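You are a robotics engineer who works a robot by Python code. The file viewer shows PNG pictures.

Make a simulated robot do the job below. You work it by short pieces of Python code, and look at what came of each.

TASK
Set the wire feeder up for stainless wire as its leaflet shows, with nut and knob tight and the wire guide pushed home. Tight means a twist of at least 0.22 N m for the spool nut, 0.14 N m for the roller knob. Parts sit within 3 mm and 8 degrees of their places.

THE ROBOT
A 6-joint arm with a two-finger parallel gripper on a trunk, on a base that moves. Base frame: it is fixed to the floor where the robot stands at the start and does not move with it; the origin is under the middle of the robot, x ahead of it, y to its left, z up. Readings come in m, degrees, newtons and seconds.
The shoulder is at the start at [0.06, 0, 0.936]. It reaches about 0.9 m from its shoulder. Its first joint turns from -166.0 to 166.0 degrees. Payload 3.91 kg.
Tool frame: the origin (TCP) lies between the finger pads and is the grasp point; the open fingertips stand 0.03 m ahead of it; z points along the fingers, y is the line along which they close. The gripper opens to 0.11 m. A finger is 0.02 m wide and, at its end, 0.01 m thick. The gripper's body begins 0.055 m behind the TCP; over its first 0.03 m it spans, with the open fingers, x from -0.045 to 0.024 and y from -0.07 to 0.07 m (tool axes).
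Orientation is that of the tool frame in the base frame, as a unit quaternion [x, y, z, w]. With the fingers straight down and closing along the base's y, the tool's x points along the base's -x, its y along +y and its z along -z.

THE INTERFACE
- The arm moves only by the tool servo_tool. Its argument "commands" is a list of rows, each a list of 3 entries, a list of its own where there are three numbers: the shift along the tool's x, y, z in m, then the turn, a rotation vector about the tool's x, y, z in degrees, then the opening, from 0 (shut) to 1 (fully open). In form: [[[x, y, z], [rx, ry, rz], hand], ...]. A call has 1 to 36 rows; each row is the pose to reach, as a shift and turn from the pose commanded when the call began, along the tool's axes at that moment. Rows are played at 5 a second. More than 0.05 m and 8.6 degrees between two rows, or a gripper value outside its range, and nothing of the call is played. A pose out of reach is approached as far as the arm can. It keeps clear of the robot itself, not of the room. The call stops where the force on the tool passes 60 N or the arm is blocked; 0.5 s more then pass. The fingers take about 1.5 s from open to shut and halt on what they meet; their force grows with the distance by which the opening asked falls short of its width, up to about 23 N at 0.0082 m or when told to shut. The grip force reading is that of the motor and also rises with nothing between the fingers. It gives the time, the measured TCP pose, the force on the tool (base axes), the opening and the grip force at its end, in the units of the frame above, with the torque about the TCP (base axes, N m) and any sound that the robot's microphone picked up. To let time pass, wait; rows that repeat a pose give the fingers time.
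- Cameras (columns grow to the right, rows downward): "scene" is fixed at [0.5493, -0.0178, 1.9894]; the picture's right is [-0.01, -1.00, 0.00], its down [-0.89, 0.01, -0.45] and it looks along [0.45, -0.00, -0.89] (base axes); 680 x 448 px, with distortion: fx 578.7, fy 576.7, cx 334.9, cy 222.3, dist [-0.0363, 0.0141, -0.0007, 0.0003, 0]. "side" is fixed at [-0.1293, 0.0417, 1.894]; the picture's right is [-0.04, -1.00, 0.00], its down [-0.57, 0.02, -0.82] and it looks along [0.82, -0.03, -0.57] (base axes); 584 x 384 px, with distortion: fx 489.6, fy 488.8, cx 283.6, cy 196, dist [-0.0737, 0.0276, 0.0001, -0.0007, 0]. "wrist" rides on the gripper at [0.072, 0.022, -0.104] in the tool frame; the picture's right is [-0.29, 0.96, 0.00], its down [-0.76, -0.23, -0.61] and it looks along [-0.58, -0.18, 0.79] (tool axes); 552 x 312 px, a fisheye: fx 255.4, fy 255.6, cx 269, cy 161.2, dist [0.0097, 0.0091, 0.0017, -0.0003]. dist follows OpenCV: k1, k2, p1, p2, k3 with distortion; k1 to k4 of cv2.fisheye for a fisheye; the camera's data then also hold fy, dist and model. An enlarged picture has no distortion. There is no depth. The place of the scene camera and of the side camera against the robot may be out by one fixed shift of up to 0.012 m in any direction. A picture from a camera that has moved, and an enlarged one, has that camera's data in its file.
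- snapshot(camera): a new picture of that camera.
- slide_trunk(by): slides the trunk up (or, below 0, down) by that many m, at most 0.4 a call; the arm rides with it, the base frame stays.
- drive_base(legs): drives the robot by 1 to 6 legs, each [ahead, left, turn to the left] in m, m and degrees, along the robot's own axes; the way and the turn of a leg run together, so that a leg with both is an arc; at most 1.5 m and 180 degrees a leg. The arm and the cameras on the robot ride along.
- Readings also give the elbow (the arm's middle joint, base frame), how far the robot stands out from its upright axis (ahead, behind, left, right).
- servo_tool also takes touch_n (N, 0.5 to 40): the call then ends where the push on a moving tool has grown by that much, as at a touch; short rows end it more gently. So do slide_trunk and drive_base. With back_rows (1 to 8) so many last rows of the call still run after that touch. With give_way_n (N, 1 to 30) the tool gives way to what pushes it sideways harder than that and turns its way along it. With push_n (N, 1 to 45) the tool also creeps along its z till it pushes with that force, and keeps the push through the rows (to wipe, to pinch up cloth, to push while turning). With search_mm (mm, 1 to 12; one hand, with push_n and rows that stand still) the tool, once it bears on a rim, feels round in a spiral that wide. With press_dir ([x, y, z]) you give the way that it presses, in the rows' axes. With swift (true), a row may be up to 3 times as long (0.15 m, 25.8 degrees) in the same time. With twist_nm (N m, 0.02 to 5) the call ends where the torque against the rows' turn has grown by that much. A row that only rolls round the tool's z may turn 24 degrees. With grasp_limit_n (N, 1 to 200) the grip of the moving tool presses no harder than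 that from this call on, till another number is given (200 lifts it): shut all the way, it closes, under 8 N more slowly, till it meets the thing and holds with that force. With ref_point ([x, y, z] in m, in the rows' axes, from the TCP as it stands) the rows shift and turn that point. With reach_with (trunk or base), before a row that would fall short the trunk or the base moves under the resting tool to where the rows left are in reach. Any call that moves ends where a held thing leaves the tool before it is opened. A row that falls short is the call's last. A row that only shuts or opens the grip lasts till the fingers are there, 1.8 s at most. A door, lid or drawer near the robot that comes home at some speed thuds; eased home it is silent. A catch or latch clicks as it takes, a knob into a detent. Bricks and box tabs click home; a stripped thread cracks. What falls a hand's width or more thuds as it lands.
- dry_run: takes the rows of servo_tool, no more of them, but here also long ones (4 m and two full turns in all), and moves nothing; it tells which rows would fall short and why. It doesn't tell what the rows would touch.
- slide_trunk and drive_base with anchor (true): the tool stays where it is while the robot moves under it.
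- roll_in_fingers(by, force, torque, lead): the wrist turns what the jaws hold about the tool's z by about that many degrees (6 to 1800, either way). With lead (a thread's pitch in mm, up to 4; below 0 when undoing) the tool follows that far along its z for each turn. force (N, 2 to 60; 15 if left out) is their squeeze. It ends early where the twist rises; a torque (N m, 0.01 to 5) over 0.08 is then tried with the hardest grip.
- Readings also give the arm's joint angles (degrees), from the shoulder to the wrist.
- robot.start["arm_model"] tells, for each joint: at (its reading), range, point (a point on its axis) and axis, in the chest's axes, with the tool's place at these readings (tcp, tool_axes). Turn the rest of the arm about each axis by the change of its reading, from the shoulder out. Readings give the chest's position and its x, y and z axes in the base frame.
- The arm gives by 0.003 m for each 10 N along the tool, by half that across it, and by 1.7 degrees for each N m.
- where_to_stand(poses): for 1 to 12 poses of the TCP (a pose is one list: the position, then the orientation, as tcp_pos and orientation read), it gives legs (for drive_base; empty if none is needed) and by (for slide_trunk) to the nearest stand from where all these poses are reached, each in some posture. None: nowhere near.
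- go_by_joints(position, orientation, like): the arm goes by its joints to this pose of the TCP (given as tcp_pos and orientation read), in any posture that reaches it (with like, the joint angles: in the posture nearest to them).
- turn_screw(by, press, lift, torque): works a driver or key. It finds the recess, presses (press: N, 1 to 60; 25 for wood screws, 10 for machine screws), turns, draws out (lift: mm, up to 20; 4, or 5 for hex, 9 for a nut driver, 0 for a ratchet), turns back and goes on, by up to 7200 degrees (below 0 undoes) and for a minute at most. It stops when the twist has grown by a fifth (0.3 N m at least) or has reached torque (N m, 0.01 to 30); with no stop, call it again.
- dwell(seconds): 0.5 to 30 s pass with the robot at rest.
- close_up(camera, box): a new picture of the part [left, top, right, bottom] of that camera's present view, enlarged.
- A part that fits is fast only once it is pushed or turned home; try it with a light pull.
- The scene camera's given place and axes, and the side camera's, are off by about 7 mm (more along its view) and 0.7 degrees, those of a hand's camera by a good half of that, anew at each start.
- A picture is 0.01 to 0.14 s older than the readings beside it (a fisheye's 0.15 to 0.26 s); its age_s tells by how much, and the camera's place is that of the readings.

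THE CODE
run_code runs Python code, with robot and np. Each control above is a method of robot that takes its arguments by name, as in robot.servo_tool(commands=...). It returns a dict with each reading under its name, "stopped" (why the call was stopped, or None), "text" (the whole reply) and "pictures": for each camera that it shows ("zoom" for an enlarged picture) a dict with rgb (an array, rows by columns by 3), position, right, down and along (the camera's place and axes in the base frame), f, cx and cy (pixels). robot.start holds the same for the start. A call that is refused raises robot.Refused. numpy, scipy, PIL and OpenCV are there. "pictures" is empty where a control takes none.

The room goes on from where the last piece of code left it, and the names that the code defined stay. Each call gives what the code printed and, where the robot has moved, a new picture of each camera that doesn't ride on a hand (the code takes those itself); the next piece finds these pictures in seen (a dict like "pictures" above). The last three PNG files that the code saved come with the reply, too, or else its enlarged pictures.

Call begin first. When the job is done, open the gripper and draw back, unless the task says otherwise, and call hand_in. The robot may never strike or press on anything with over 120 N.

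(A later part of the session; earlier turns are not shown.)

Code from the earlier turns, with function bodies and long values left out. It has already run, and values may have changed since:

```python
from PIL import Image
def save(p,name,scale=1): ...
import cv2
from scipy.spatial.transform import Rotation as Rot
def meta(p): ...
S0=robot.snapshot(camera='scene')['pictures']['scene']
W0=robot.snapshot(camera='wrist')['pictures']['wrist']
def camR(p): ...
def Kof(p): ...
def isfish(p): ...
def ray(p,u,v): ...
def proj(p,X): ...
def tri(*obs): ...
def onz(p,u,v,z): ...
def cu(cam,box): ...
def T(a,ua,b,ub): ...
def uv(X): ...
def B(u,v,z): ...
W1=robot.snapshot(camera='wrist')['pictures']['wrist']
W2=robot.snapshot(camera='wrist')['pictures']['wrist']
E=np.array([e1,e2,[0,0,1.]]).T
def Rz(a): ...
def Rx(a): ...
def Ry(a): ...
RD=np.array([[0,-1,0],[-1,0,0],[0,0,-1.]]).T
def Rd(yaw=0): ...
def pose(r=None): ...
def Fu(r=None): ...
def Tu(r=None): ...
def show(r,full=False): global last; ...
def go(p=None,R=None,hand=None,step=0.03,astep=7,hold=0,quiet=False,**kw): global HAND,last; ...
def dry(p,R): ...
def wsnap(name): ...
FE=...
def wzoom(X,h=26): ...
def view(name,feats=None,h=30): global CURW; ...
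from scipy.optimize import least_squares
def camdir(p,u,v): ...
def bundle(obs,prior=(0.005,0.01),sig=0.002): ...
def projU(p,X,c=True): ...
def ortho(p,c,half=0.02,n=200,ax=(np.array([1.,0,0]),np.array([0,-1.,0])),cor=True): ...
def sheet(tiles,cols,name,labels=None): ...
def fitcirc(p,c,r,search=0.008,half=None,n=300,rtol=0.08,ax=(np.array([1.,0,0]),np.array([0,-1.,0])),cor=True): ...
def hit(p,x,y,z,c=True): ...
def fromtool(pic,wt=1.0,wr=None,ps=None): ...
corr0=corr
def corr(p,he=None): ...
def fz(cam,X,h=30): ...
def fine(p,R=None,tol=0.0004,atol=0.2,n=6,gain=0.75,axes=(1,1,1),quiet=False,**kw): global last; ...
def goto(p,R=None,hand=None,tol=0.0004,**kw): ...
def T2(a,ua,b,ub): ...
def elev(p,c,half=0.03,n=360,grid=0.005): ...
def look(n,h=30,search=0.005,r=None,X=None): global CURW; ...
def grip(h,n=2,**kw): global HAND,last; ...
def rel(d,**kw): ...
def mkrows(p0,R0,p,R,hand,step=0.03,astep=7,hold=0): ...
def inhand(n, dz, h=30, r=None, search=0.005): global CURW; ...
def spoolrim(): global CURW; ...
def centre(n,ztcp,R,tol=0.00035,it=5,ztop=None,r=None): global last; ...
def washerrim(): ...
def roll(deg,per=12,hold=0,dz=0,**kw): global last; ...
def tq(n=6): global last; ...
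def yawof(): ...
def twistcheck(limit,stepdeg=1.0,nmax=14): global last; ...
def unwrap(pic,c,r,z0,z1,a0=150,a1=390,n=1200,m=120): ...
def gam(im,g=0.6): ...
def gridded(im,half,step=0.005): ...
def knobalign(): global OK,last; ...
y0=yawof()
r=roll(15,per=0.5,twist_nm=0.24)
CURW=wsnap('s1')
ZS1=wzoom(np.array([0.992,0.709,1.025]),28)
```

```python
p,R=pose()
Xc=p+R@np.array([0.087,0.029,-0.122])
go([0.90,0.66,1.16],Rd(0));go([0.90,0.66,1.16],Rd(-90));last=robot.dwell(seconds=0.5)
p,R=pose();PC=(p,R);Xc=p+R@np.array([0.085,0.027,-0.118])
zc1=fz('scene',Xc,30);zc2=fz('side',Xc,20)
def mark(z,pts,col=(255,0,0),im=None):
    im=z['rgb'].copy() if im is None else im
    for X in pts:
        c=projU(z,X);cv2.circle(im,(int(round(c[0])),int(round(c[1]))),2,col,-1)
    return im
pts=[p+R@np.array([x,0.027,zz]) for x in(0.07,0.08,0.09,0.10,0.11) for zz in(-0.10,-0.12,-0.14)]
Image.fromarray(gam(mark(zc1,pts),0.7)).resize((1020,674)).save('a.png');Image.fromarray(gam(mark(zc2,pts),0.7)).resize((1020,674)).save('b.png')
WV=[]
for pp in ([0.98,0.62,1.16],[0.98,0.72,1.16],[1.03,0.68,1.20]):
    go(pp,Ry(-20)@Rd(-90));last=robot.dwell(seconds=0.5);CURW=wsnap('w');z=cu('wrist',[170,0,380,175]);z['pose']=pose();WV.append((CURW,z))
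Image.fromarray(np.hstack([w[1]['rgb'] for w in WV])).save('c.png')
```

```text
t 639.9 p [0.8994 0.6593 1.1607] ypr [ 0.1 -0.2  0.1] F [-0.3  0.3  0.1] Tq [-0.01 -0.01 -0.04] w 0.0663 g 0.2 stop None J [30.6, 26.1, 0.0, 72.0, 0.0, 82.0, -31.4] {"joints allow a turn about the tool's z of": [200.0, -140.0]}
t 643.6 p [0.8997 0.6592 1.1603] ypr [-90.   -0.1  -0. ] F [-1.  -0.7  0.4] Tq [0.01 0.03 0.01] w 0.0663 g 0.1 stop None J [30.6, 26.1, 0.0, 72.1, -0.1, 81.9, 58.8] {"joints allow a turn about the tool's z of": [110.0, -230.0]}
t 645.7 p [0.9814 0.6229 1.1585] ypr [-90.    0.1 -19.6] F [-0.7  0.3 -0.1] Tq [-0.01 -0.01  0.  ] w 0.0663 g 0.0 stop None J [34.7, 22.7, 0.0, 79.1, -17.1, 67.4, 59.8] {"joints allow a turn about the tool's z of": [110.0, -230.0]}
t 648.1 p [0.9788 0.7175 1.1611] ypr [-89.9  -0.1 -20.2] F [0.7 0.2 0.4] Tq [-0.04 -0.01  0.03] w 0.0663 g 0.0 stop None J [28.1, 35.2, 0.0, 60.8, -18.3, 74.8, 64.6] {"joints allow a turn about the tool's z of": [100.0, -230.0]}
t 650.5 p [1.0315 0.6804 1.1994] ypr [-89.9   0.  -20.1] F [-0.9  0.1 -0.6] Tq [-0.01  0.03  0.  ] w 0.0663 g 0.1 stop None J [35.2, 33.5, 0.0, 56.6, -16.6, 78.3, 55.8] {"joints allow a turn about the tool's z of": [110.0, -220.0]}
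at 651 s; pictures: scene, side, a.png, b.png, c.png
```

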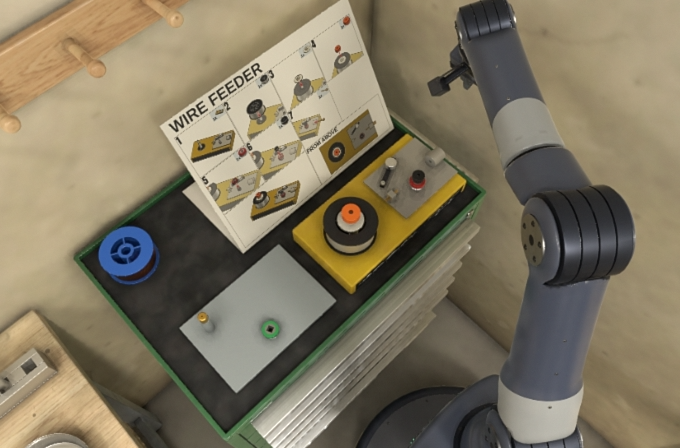

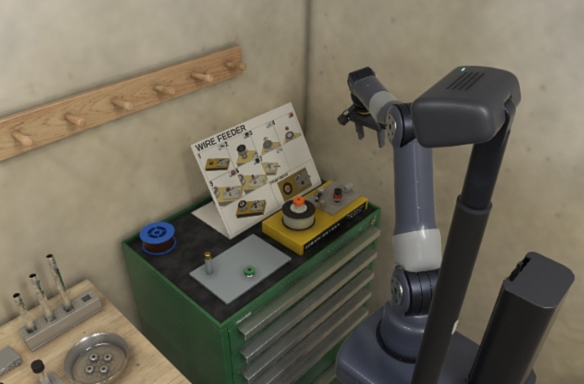

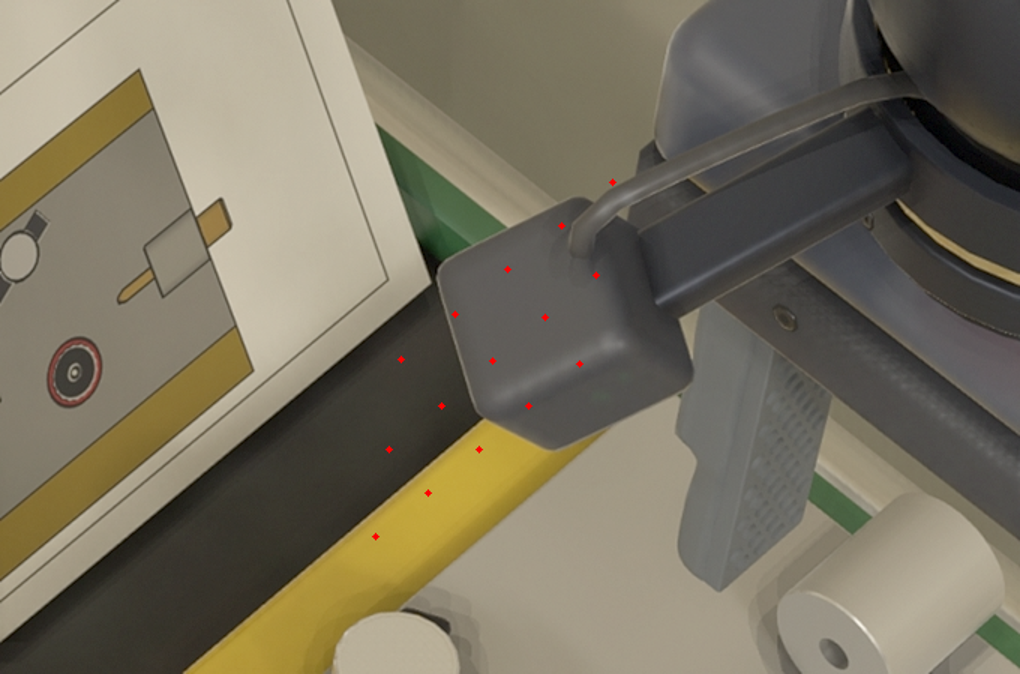

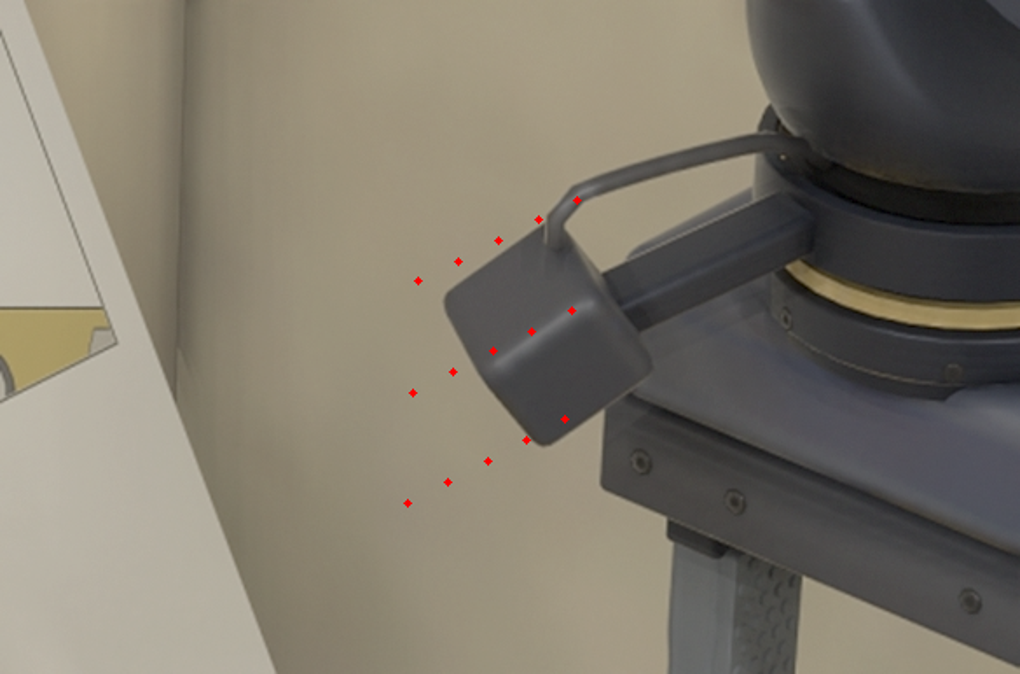

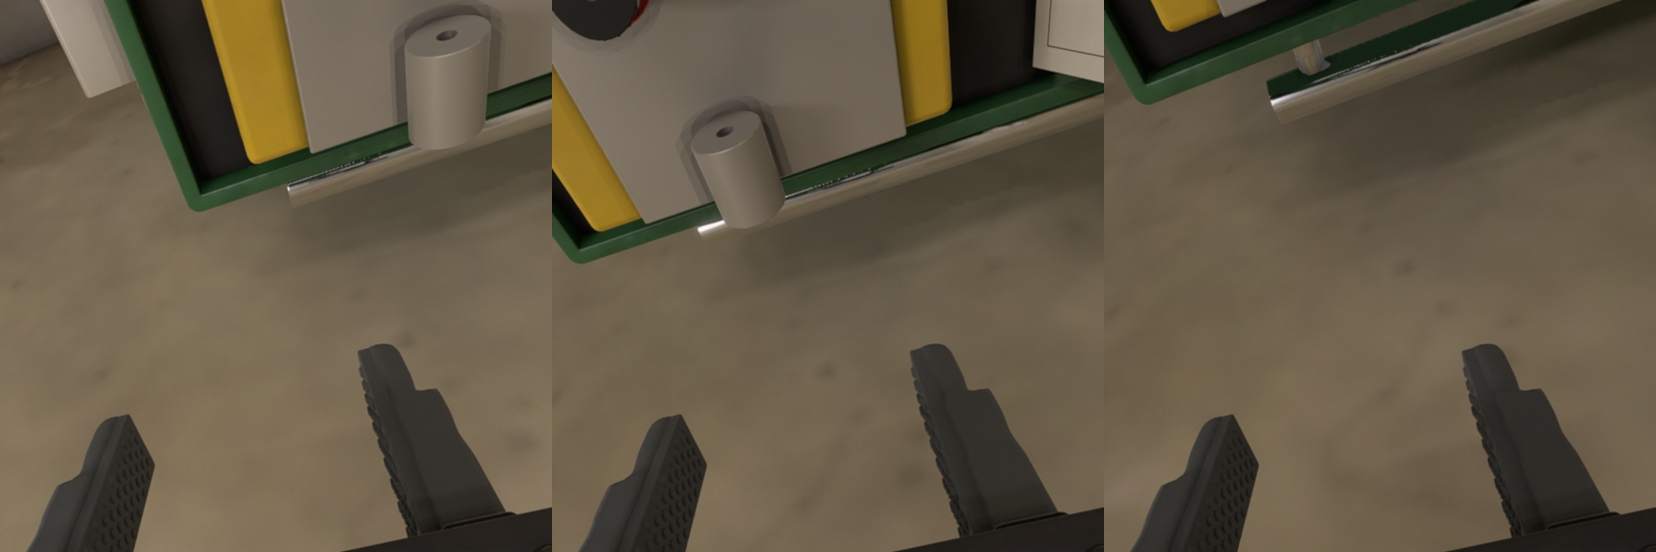

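```python
X,e=tri((corr(WV[0][1]),405,340),(corr(WV[1][1]),274,371),(corr(WV[2][1]),299,267));print('wall',E.T@X,e)
X,e=tri((corr(WV[1][1]),388,307),(corr(WV[2][1]),413,216));print('wall?',E.T@X,e)
X,e=tri((corr(WV[0][1]),291,196),(corr(WV[1][1]),149,233),(corr(WV[2][1]),173,108));print('handle end',E.T@X,e)
X,e=tri((corr(WV[0][1]),447,35),(corr(WV[1][1]),173,131));print('left hole',E.T@X,e)
s1=1020/zc1['rgb'].shape[1];s2=1020/zc2['rgb'].shape[1]
for a,b in [((441,270),(447,297)),((478,410),(497,374)),((552,447),(543,443)),((692,372),(651,367))]:
    X,e=tri((corr(zc1),a[0]/s1,a[1]/s1),(corr(zc2),b[0]/s2,b[1]/s2));print(PC[1].T@(E.T@X-PC[0]),e)
def onu(p,x,y,u):
    o,d=ray(corr(p),x,y);o=E.T@o;d=E.T@d;return o+d*(u-o[0])/d[0]
for u in (0.986,0.988,0.99): print(onu(ZS1,437/1.5,468/1.5,u))
```

```text
wall [1.16   0.7028 0.9571] [0.0008 0.0006 0.0012]
wall? [1.2203 0.8034 0.8592] [0.0015 0.0015]
handle end [1.064  0.6505 0.9019] [0.0013 0.0026 0.0013]
left hole [0.9557 0.7098 1.0293] [0.0006 0.0006]
[ 0.0863  0.0401 -0.1236] [0. 0.]
[ 0.0961  0.0223 -0.1195] [0.0011 0.0011]
[ 0.0854  0.0188 -0.1042] [0.0003 0.0003]
[ 0.0702  0.0093 -0.1158] [0.0002 0.0002]
[0.986  0.7112 1.0162]
[0.988  0.71   1.0216]
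[0.99   0.7087 1.027 ]
at 651 s; pictures: none, as the robot has not moved
```

```python
AM=robot.start['arm_model']
def fk(q):
    Rr=np.eye(3);t=np.zeros(3);pts=[]
    for i in range(7):
        a=np.array(AM['axis'][i]);c=np.array(AM['point'][i]);pts.append(Rr@c+t)
        if np.linalg.norm(a)<0.5: continue
        Ri=Rot.from_rotvec(a/np.linalg.norm(a)*np.radians(q[i]-AM['at'][i])).as_matrix()
        t=Rr@(c-Ri@c)+t;Rr=Rr@Ri
    C=np.array(last['chest axes']).T;o=np.array(last['chest position'])
    f=lambda x:E.T@(C@x+o)
    return f(Rr@np.array(AM['tcp'])+t),E.T@C@Rr@np.array(AM['tool_axes']).T,[f(x) for x in pts]
print(fk(last['joint angles'])[0],pose()[0])
def ik(p,R,q0):
    idx=[0,1,3,4,5,6]
    def f(a):
        q=np.zeros(7);q[idx]=a;pp,RR,_=fk(q);return np.r_[(pp-p)*5,Rot.from_matrix(RR@R.T).as_rotvec(),(a-np.array(q0)[idx])*1e-5]
    s=least_squares(f,np.array(q0,float)[idx]);q=np.zeros(7);q[idx]=s.x;return q,np.linalg.norm(s.fun[:6])
q0=[-25,35,0,65,0,80,25]
for yaw in (24,0,-20,-40):
    q=q0;print('yaw',yaw)
    for th in (0,20,35,45,55,65):
        q,e=ik(np.array([0.4427,0.745,1.12]),Rz(yaw)@Rx(th)@RD,q);print('  ',th,q.round(0),round(e,3))
    q,e=ik(np.array([0.4427,0.745,1.045]),Rz(yaw)@Rx(65)@RD,q);print('   low',q.round(0),round(e,3),fk(q)[2][5])
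```

```text
[1.032  0.6795 1.2004] [1.0314 0.6804 1.1995]
yaw 24
   0 [-25.  38.   0.  61.  -0.  81.   1.] 0.0
   20 [-25.  28.   0.  79.  -0.  53.   1.] 0.0
   35 [-25.  23.   0.  91.  -1.  31.   1.] 0.0
   45 [-25.  21.   0.  98.  -2.  16.   2.] 0.0
   55 [-25.  21.   0. 104. -81.   1.  82.] 0.0
   65 [ -25.   22.    0.  109. -178.   17.  178.] 0.0
   low [ -25.   33.    0.  112. -179.   30.  179.] 0.0 [0.5182 0.5753 1.1318]
yaw 0
   0 [-25.  38.   0.  61.  -0.  81.  25.] 0.0
   20 [-29.  29.   0.  77. -11.  56.  33.] 0.0
   35 [-32.  25.   0.  88. -28.  39.  48.] 0.0
   45 [-34.  24.   0.  95. -48.  31.  68.] 0.0
   55 [-36.  24.   0. 100. -78.  29.  98.] 0.0
   65 [ -37.   25.    0.  105. -105.   34.  125.] 0.0
   low [ -37.   36.    0.  107. -121.   39.  145.] 0.0 [0.4427 0.5593 1.1318]
yaw -20
   0 [-25.  38.   0.  61.  -0.  81.  45.] 0.0
   20 [-31.  31.   0.  74. -17.  63.  57.] 0.0
   35 [-36.  29.   0.  82. -36.  53.  73.] 0.0
   45 [-39.  28.   0.  87. -52.  50.  88.] 0.0
   55 [-41.  29.   0.  92. -68.  50. 103.] 0.0
   65 [-43.  31.   0.  95. -83.  54. 118.] 0.0
   low [-43.  40.   0.  98. -92.  54. 132.] 0.0 [0.3792 0.5704 1.1317]
yaw -40
   0 [-25.  38.   0.  61.  -0.  81.  64.] 0.0
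   20 [-32.  35.   0.  69. -20.  71.  77.] 0.0
   35 [-38.  34.   0.  74. -37.  68.  90.] 0.0
   45 [-41.  35.   0.  77. -49.  68. 100.] 0.0
   55 [-44.  36.   0.  80. -60.  70. 109.] 0.0
   65 [-46.  39.   0.  82. -70.  73. 117.] 0.0
   low [-46.  47.   0.  84. -74.  70. 127.] 0.0 [0.3233 0.6027 1.1317]
at 651 s; pictures: none, as the robot has not moved
```

```python
go([0.90,0.68,1.20],Rd(-45));go([0.55,0.72,1.18],Rd(-10),hand=0.36);go([0.4427,0.78,1.12],Rd(-10));last=robot.dwell(seconds=0.5)
Y,vis,z=look('guide');Image.fromarray(vis).save('a.png')
RP=Rz(-10)@Rx(65)@RD
go([0.44,0.745,1.12],Rd(-10))
go([0.44,0.745,1.12],RP,astep=4)
save(wsnap('tmp'),'b.png',2)
```

```text
t 653.6 p [0.9003 0.6793 1.2028] ypr [-45.2   0.1  -0.1] F [-0.3 -0.  -0.1] Tq [ 0.   -0.03  0.01] w 0.0663 g 0.1 stop None J [29.4, 27.6, 0.0, 62.8, 0.0, 89.3, 15.1] {"joints allow a turn about the tool's z of": [150.0, -180.0]}
t 657.7 p [0.5487 0.7211 1.1793] ypr [-10.2   0.    0. ] F [-1.  -0.4  0.6] Tq [-0.    0.03  0.03] w 0.0398 g 0.0 stop None J [-14.3, 26.5, 0.0, 68.2, 0.0, 85.2, 23.8] {"joints allow a turn about the tool's z of": [140.0, -190.0]}
t 660.0 p [0.442  0.7795 1.1176] ypr [-10.1  -0.1  -0.1] F [ 0.1 -0.1 -0.7] Tq [0.01 0.01 0.02] w 0.0398 g 0.0 stop None J [-23.5, 43.1, 0.0, 53.0, 0.0, 83.9, 33.0] {"joints allow a turn about the tool's z of": [140.0, -200.0]}
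guide seen-known mm [-0.4 -0.3  0. ] r 1.2
t 661.9 p [0.4404 0.7444 1.1205] ypr [-10.1  -0.1  -0.2] F [ 0.2  0.5 -1.2] Tq [-0.01 -0.02  0.03] w 0.0398 g 0.0 stop None J [-25.3, 37.9, 0.0, 61.1, -0.1, 81.0, 34.8] {"joints allow a turn about the tool's z of": [130.0, -200.0]}
t 666.6 p [0.4404 0.7449 1.1203] ypr [-22.4  63.2 -19.9] F [0.2 0.9 0.1] Tq [ 0.01 -0.02 -0.01] w 0.0398 g 0.0 stop None J [-40.9, 27.9, 0.0, 100.3, -92.1, 44.0, 120.2] {"joints allow a turn about the tool's z of": [50.0, -290.0]}
at 667 s; pictures: scene, side, a.png, b.png
```

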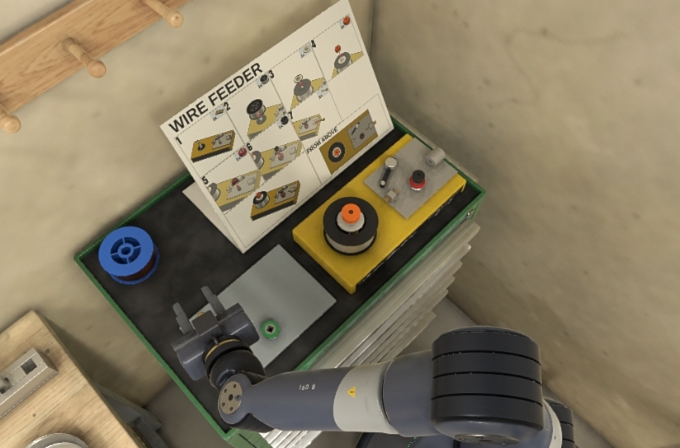

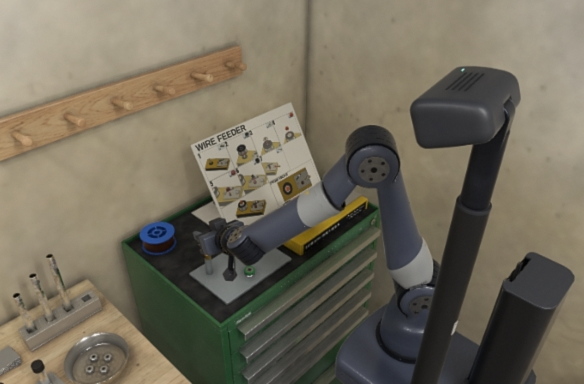

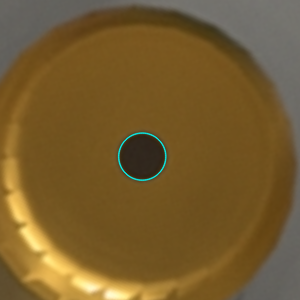

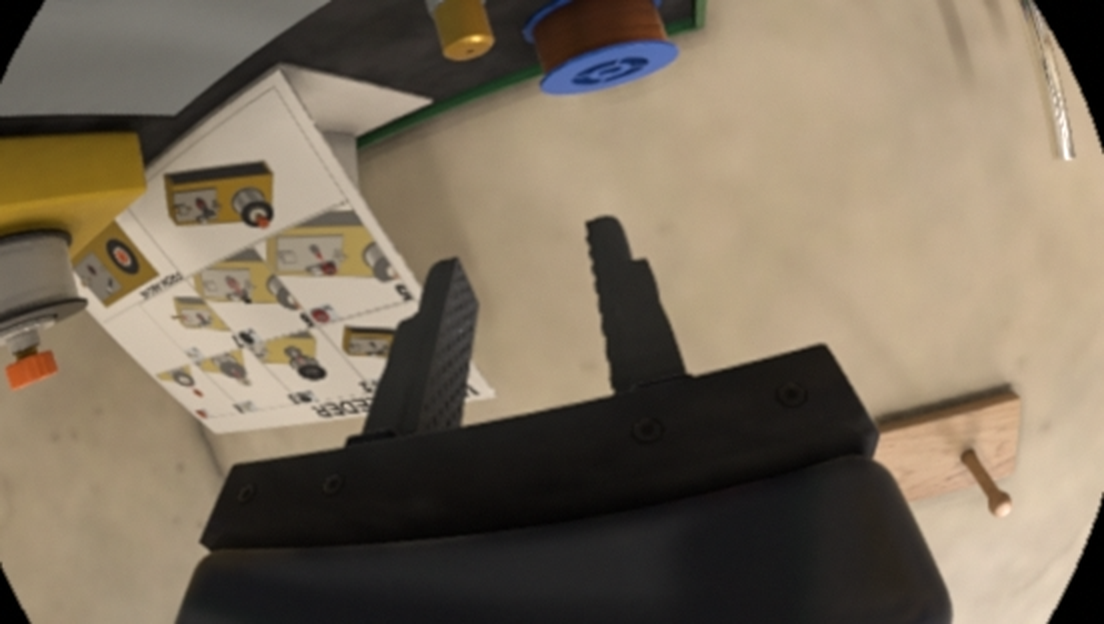

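```python
GP=np.array([0.4424,0.766,1.0365])
tp=GP-RP@np.array([0,0,0.024]);print(tp)
r=go(tp+[0,0,0.02],RP,step=0.008,touch_n=5)
if not r['stopped']: r=go(tp+[0,0,0.001],RP,step=0.003,touch_n=4)
if not r['stopped']: fine(tp,RP,n=4)
last=robot.dwell(seconds=0.5)
CURW=wsnap('tmp');z=wzoom(GP,34);p,R=pose()
pts=[np.r_[FE['guide'][:2],zz] for zz in(1.024,1.032,1.04)]
im=mark(z,pts);im=mark(z,[p+R@np.array([0,0,0.024])],(0,255,0),im)
Image.fromarray(gam(im,0.8)).resize((900,900)).save('a.png')
save(fz('side',FE['guide'],20),'b.png',1.6);save(fz('scene',FE['guide'],28),'c.png',1.4)
```

```text
[0.4386 0.7446 1.0466]
t 669.7 p [0.4388 0.744  1.0673] ypr [-22.4  63.2 -19.9] F [-0.5 -1.1  0.1] Tq [-0.02  0.04  0.  ] w 0.0398 g 0.1 stop None J [-41.1, 34.5, 0.0, 102.3, -100.7, 45.2, 132.5] {"joints allow a turn about the tool's z of": [40.0, -300.0]}
t 671.4 p [0.4373 0.7462 1.0459] ypr [-23.   63.5 -20.8] F [-0.6  0.3 -0.1] Tq [ 0.01  0.01 -0.04] w 0.0398 g 0.0 stop None J [-41.2, 37.7, 0.0, 102.4, -103.9, 46.3, 136.7] {"joints allow a turn about the tool's z of": [30.0, -300.0]}
t 673.7 p [0.4384 0.7456 1.0467] ypr [-22.7  63.1 -20.4] F [ 0.  -0.1 -0.2] Tq [ 0.04 -0.01 -0.03] w 0.0398 g 0.1 stop None J [-41.1, 37.4, 0.0, 102.6, -103.6, 45.9, 136.6] {"joints allow a turn about the tool's z of": [30.0, -310.0]}
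at 674 s; pictures: scene, side, a.png, b.png, c.png
```

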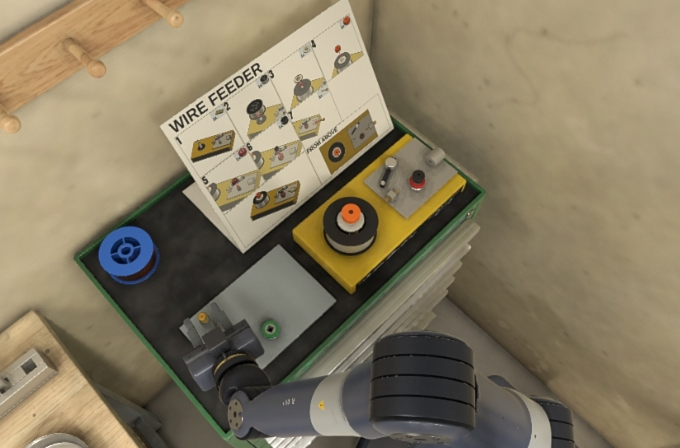

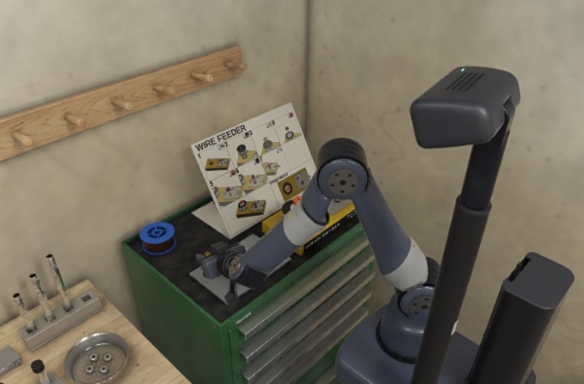

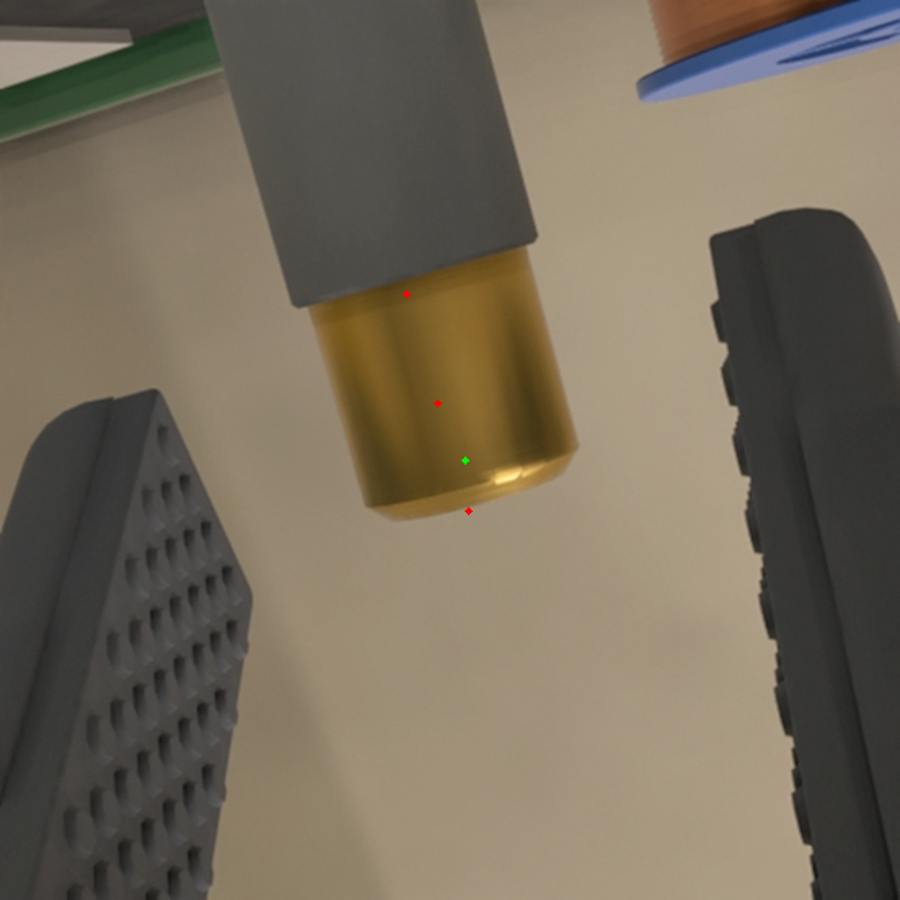

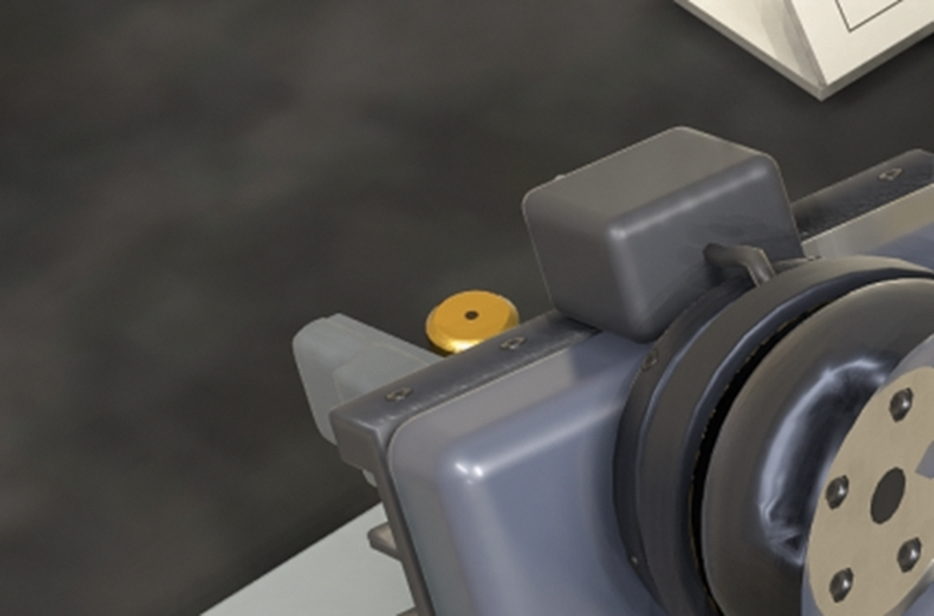

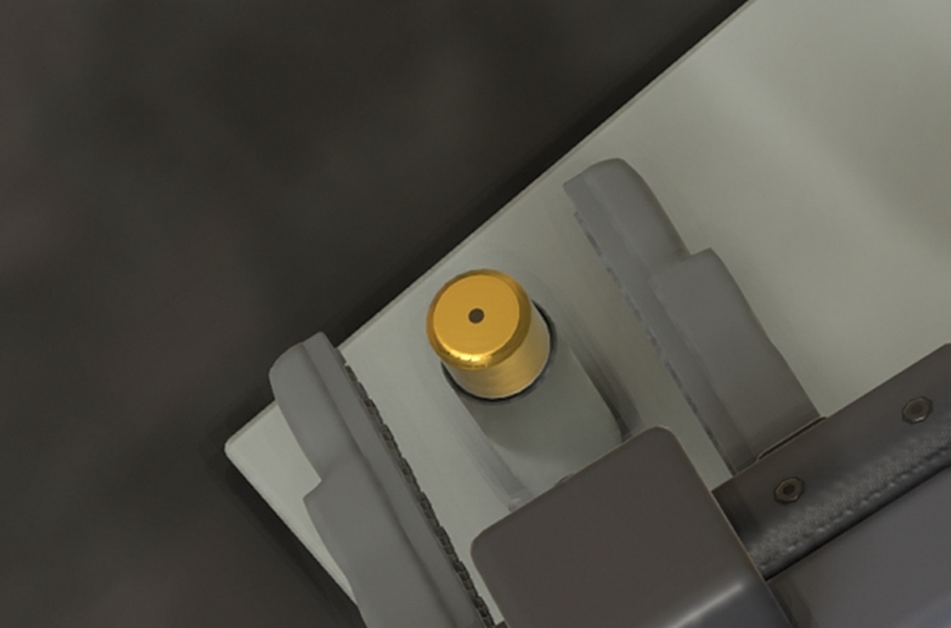

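```python
grip(0.2,2);grip(0,3)
PG=pose()
p,R=PG
r=go(p+[0,0,0.012],R,step=0.002,touch_n=8)
show(robot.dwell(seconds=0.5))
if not r['stopped']:
    r=go(p+[0,0,0.085],R,step=0.004,touch_n=8)
last=robot.dwell(seconds=0.5)
CURW=wsnap('tmp');p,R=pose();z=wzoom(p+R@np.array([0,0,0.024])-[0,0,0.035],75);save(z,'a.png',1.7);ZG=z
save(fz('scene',FE['guide']+[0,0,0.04],35),'c.png',1.4)
```

```text
t 675.0 p [0.4379 0.7454 1.047 ] ypr [-22.8  63.1 -20.5] F [ 1.1 -0.1  1. ] Tq [-0.01 -0.01 -0.02] w 0.0223 g 0.1 stop None J [-41.2, 37.4, 0.0, 102.6, -103.4, 45.9, 136.3] {'mean force': [-0.31, 0.02, 0.11], "joints allow a turn about the tool's z of": [30.0, -310.0]}
t 676.0 p [0.438  0.7443 1.0447] ypr [-22.8  63.1 -20.5] F [ 0.2 -0.5  1.1] Tq [ 0.07  0.02 -0.02] w 0.0147 g 23.1 stop None J [-41.2, 37.4, 0.0, 102.7, -103.6, 46.0, 136.5] {'mean force': [0.26, -0.13, 0.5], "joints allow a turn about the tool's z of": [30.0, -310.0]}
t 677.8 p [0.4384 0.7443 1.059 ] ypr [-22.8  63.1 -20.5] F [-0.3  0.4 -0.9] Tq [-0.01  0.03  0.  ] w 0.0147 g 23.1 stop None J [-41.1, 35.5, 0.0, 102.4, -101.5, 45.4, 133.5] {"joints allow a turn about the tool's z of": [40.0, -300.0]}
t 678.3 p [0.4386 0.7444 1.0589] ypr [-22.9  63.  -20.7] F [-1.1  0.3  0.3] Tq [-0.06  0.01  0.02] w 0.0147 g 22.7 stop None J [-41.1, 35.5, 0.0, 102.4, -101.5, 45.4, 133.5] {'mean force': [0.02, -0.05, -0.42]}
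t 683.1 p [0.4392 0.745  1.1296] ypr [-22.8  63.1 -20.5] F [ 0.7 -0.1  0.3] Tq [0.01 0.02 0.04] w 0.0147 g 23.4 stop None J [-41.1, 26.9, 0.0, 99.6, -89.9, 44.3, 117.2] {"joints allow a turn about the tool's z of": [50.0, -290.0]}
at 684 s; pictures: scene, side, a.png, c.png
```

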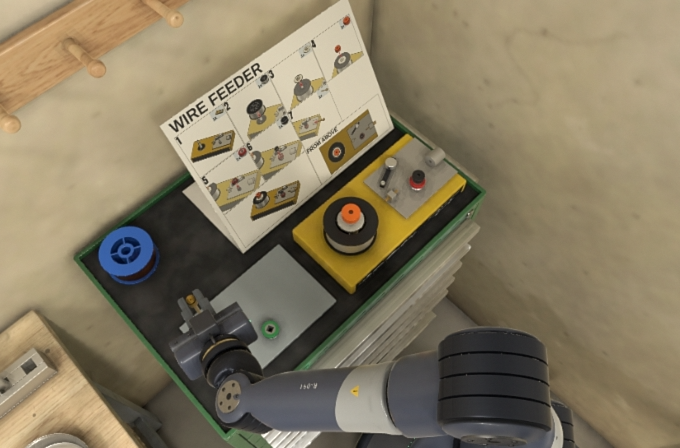

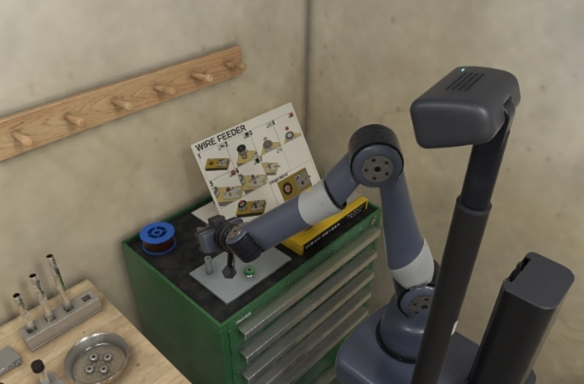

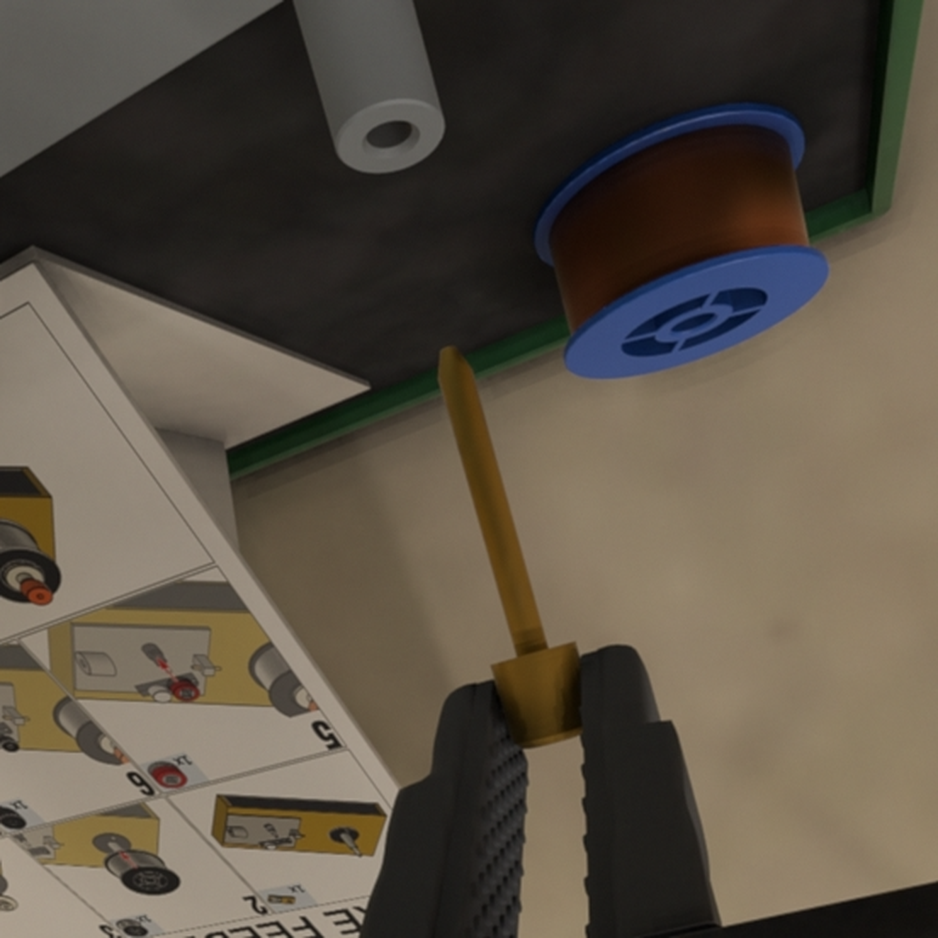

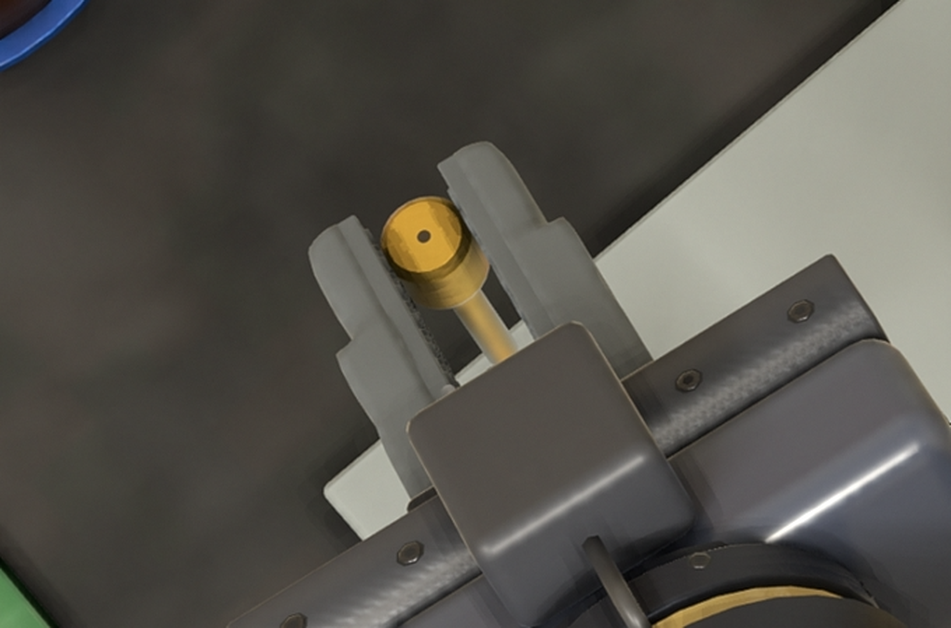

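```python
def onplane(pic,x,y,p0,nrm):
    o,d=ray(corr(pic),x,y);o=E.T@o;d=E.T@d;return o+d*((p0-o)@nrm)/(d@nrm)
p,R=ZG['pose']
AX=PG[1].T@np.array([0,0,-1.]);HT=PG[1].T@(np.array([0.4424,0.766,1.0395])-PG[0]);print('axis',AX,'head end',HT)
nrm=np.cross(R@AX,R[:,1])
for n,q in [('tip',(449,348)),('taper',(455,380)),('head front',(535,655)),('L',(513,634)),('Rr',(542,627))]:
    X=R.T@(onplane(ZG,q[0]/1.7,q[1]/1.7,p+R@HT,nrm)-p);print(n,X,(X-HT)@AX)
go([0.47,0.745,1.14],RP,step=0.01)
go([0.52,0.745,1.13],Rd(-10),astep=4,step=0.01)
go([0.56,0.745,1.10],Rd(-90),astep=6,step=0.01)
RL=Rz(-90)@Rx(-20)@RD;print(RL@AX)
go([0.565,0.745,1.06],RL,astep=4,step=0.01)
last=robot.dwell(seconds=0.5)
CURW=wsnap('tmp');p,R=pose();z=wzoom(p+R@(HT+0.03*AX),70);save(z,'a.png',1.7)
save(fz('side',p+R@(HT+0.03*AX),25),'b.png',1.6)
```

```text
axis [0.9055 0.     0.4244] head end [-0.0047 -0.0006  0.0223]
tip [0.0594 0.0002 0.0523] 0.07076665638606625
taper [ 0.0548 -0.0003  0.0502] 0.06571458244169691
head front [0.0115 0.0003 0.0299] 0.017837800691308244
L [ 0.0156 -0.0025  0.0318] 0.02245577977028512
Rr [0.0154 0.0029 0.0317] 0.022249128938154335
t 685.4 p [0.4688 0.7464 1.1385] ypr [-22.7  63.  -20.6] F [-0.2  0.7  0. ] Tq [0.01 0.01 0.04] w 0.0147 g 22.7 stop None J [-37.6, 23.4, 0.0, 102.5, -91.5, 41.4, 116.5] {"joints allow a turn about the tool's z of": [50.0, -290.0]}
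t 689.8 p [0.5192 0.7451 1.1323] ypr [-10.    0.5  -0.1] F [ 0.4 -1.  -0.1] Tq [ 0.03  0.01 -0.02] w 0.0147 g 22.7 stop None J [-17.0, 32.7, 0.0, 67.5, -0.1, 79.5, 26.3] {"joints allow a turn about the tool's z of": [140.0, -190.0]}
t 693.8 p [0.5596 0.7434 1.1004] ypr [-90.2  -0.2   0.2] F [ 0.7 -0.3 -0.6] Tq [-0.01 -0.01 -0.01] w 0.0147 g 22.5 stop None J [-12.3, 32.9, 0.0, 72.9, 0.2, 74.2, 101.7] {"joints allow a turn about the tool's z of": [70.0, -270.0]}
[-0.996   0.     -0.0891]
t 695.8 p [0.5659 0.7463 1.057 ] ypr [-89.7  -0.1  19.9] F [ 0.2 -0.1 -0.9] Tq [-0.01 -0.05 -0.01] w 0.0147 g 23.1 stop None J [-3.4, 35.5, 0.0, 78.9, 21.8, 66.3, 83.4] {"joints allow a turn about the tool's z of": [90.0, -250.0]}
at 696 s; pictures: scene, side, a.png, b.png
```

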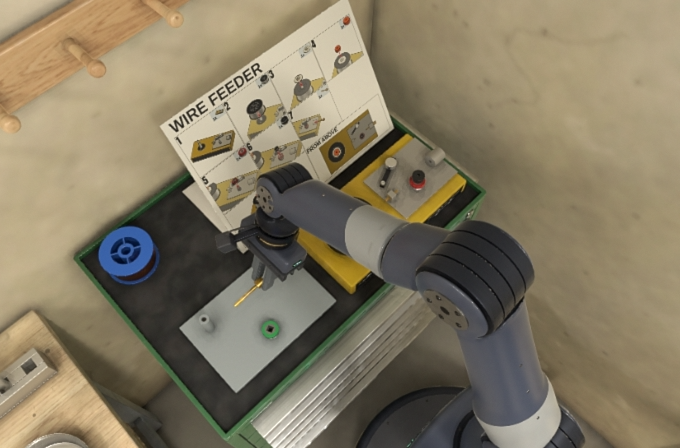

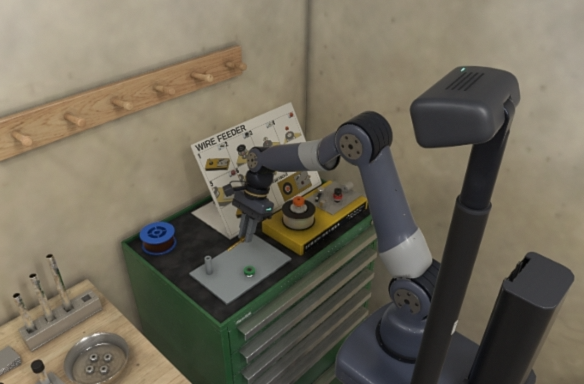

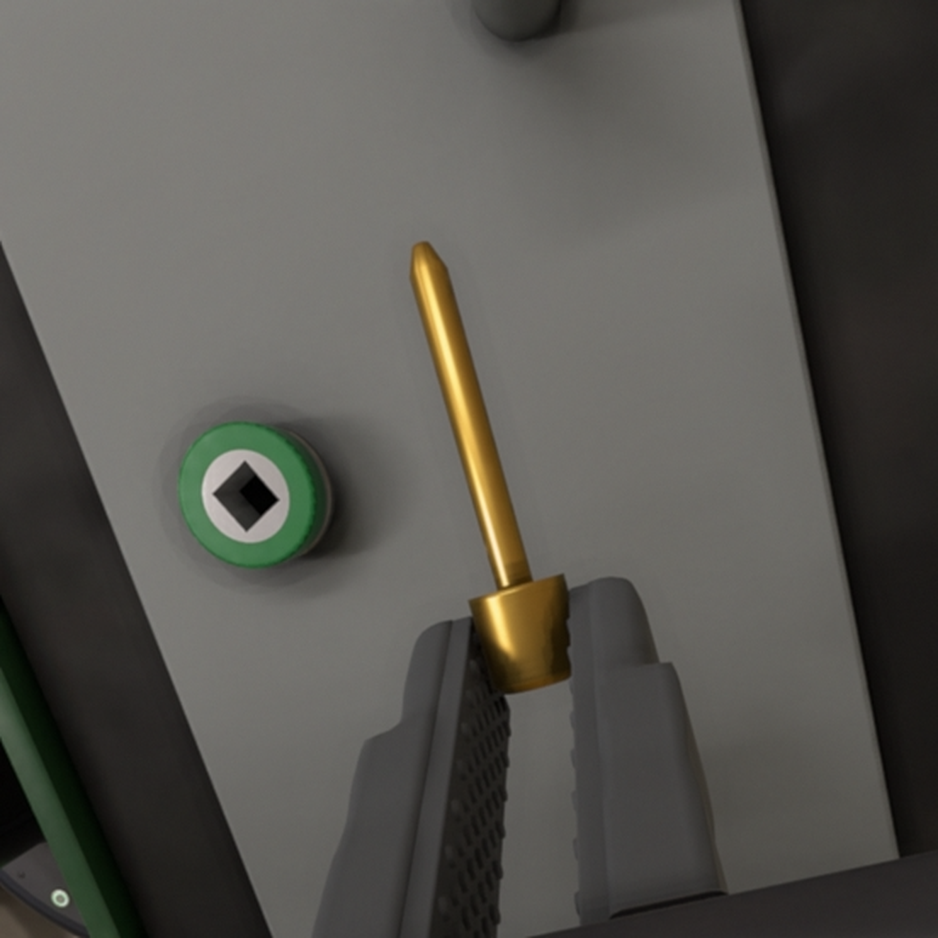

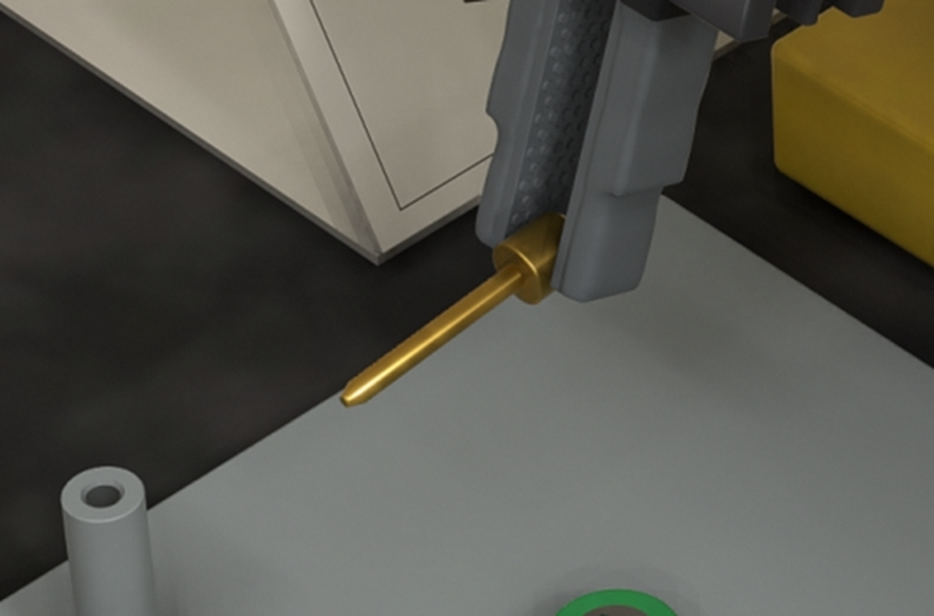

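```python
r=go([0.565,0.745,1.010],RL,step=0.006,touch_n=4)
if not r['stopped']: r=go([0.565,0.745,0.998],RL,step=0.0008,touch_n=3)
show(robot.dwell(seconds=0.5))
p,R=pose();save(fz('side',p+R@(HT+0.03*AX),25),'b.png',1.6)
CURW=wsnap('tmp');z=wzoom(p+R@(HT+0.03*AX),70);save(z,'a.png',1.7)
```

```text
t 699.0 p [0.5657 0.7454 1.0113] ypr [-90.    0.4  20.2] F [ 0.1  0.1 -0.5] Tq [0.01 0.01 0.  ] w 0.0147 g 22.9 stop None J [-3.5, 39.2, 0.0, 82.3, 23.6, 59.4, 80.6] {"joints allow a turn about the tool's z of": [90.0, -250.0]}
t 703.0 p [0.5643 0.7435 1.0002] ypr [-90.2  -0.   20.5] F [-0.4  0.6 -1.2] Tq [ 0.   -0.04 -0.01] w 0.0147 g 23.2 stop stopped in row 17: the force on the tool changed by as much as was asked; the commanded pose now lies on the row's line, as far along as the tool got J [-3.5, 40.3, 0.0, 82.7, 24.3, 58.4, 79.8] {"joints allow a turn about the tool's z of": [90.0, -250.0], 'stopped in row 17': "the force on the tool changed by as much as was asked; the commanded pose now lies on the row's line, as far along as the tool got"}
t 703.5 p [0.5644 0.7428 0.9994] ypr [-90.2  -0.3  20.1] F [ 0.4 -0.3 -0.6] Tq [ 0.   -0.01  0.04] w 0.0147 g 22.5 stop None J [-3.6, 40.3, 0.0, 82.4, 23.7, 58.8, 80.4] {'mean force': [-0.15, -0.19, -0.22]}
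at 703 s; pictures: scene, side, b.png, a.png
```

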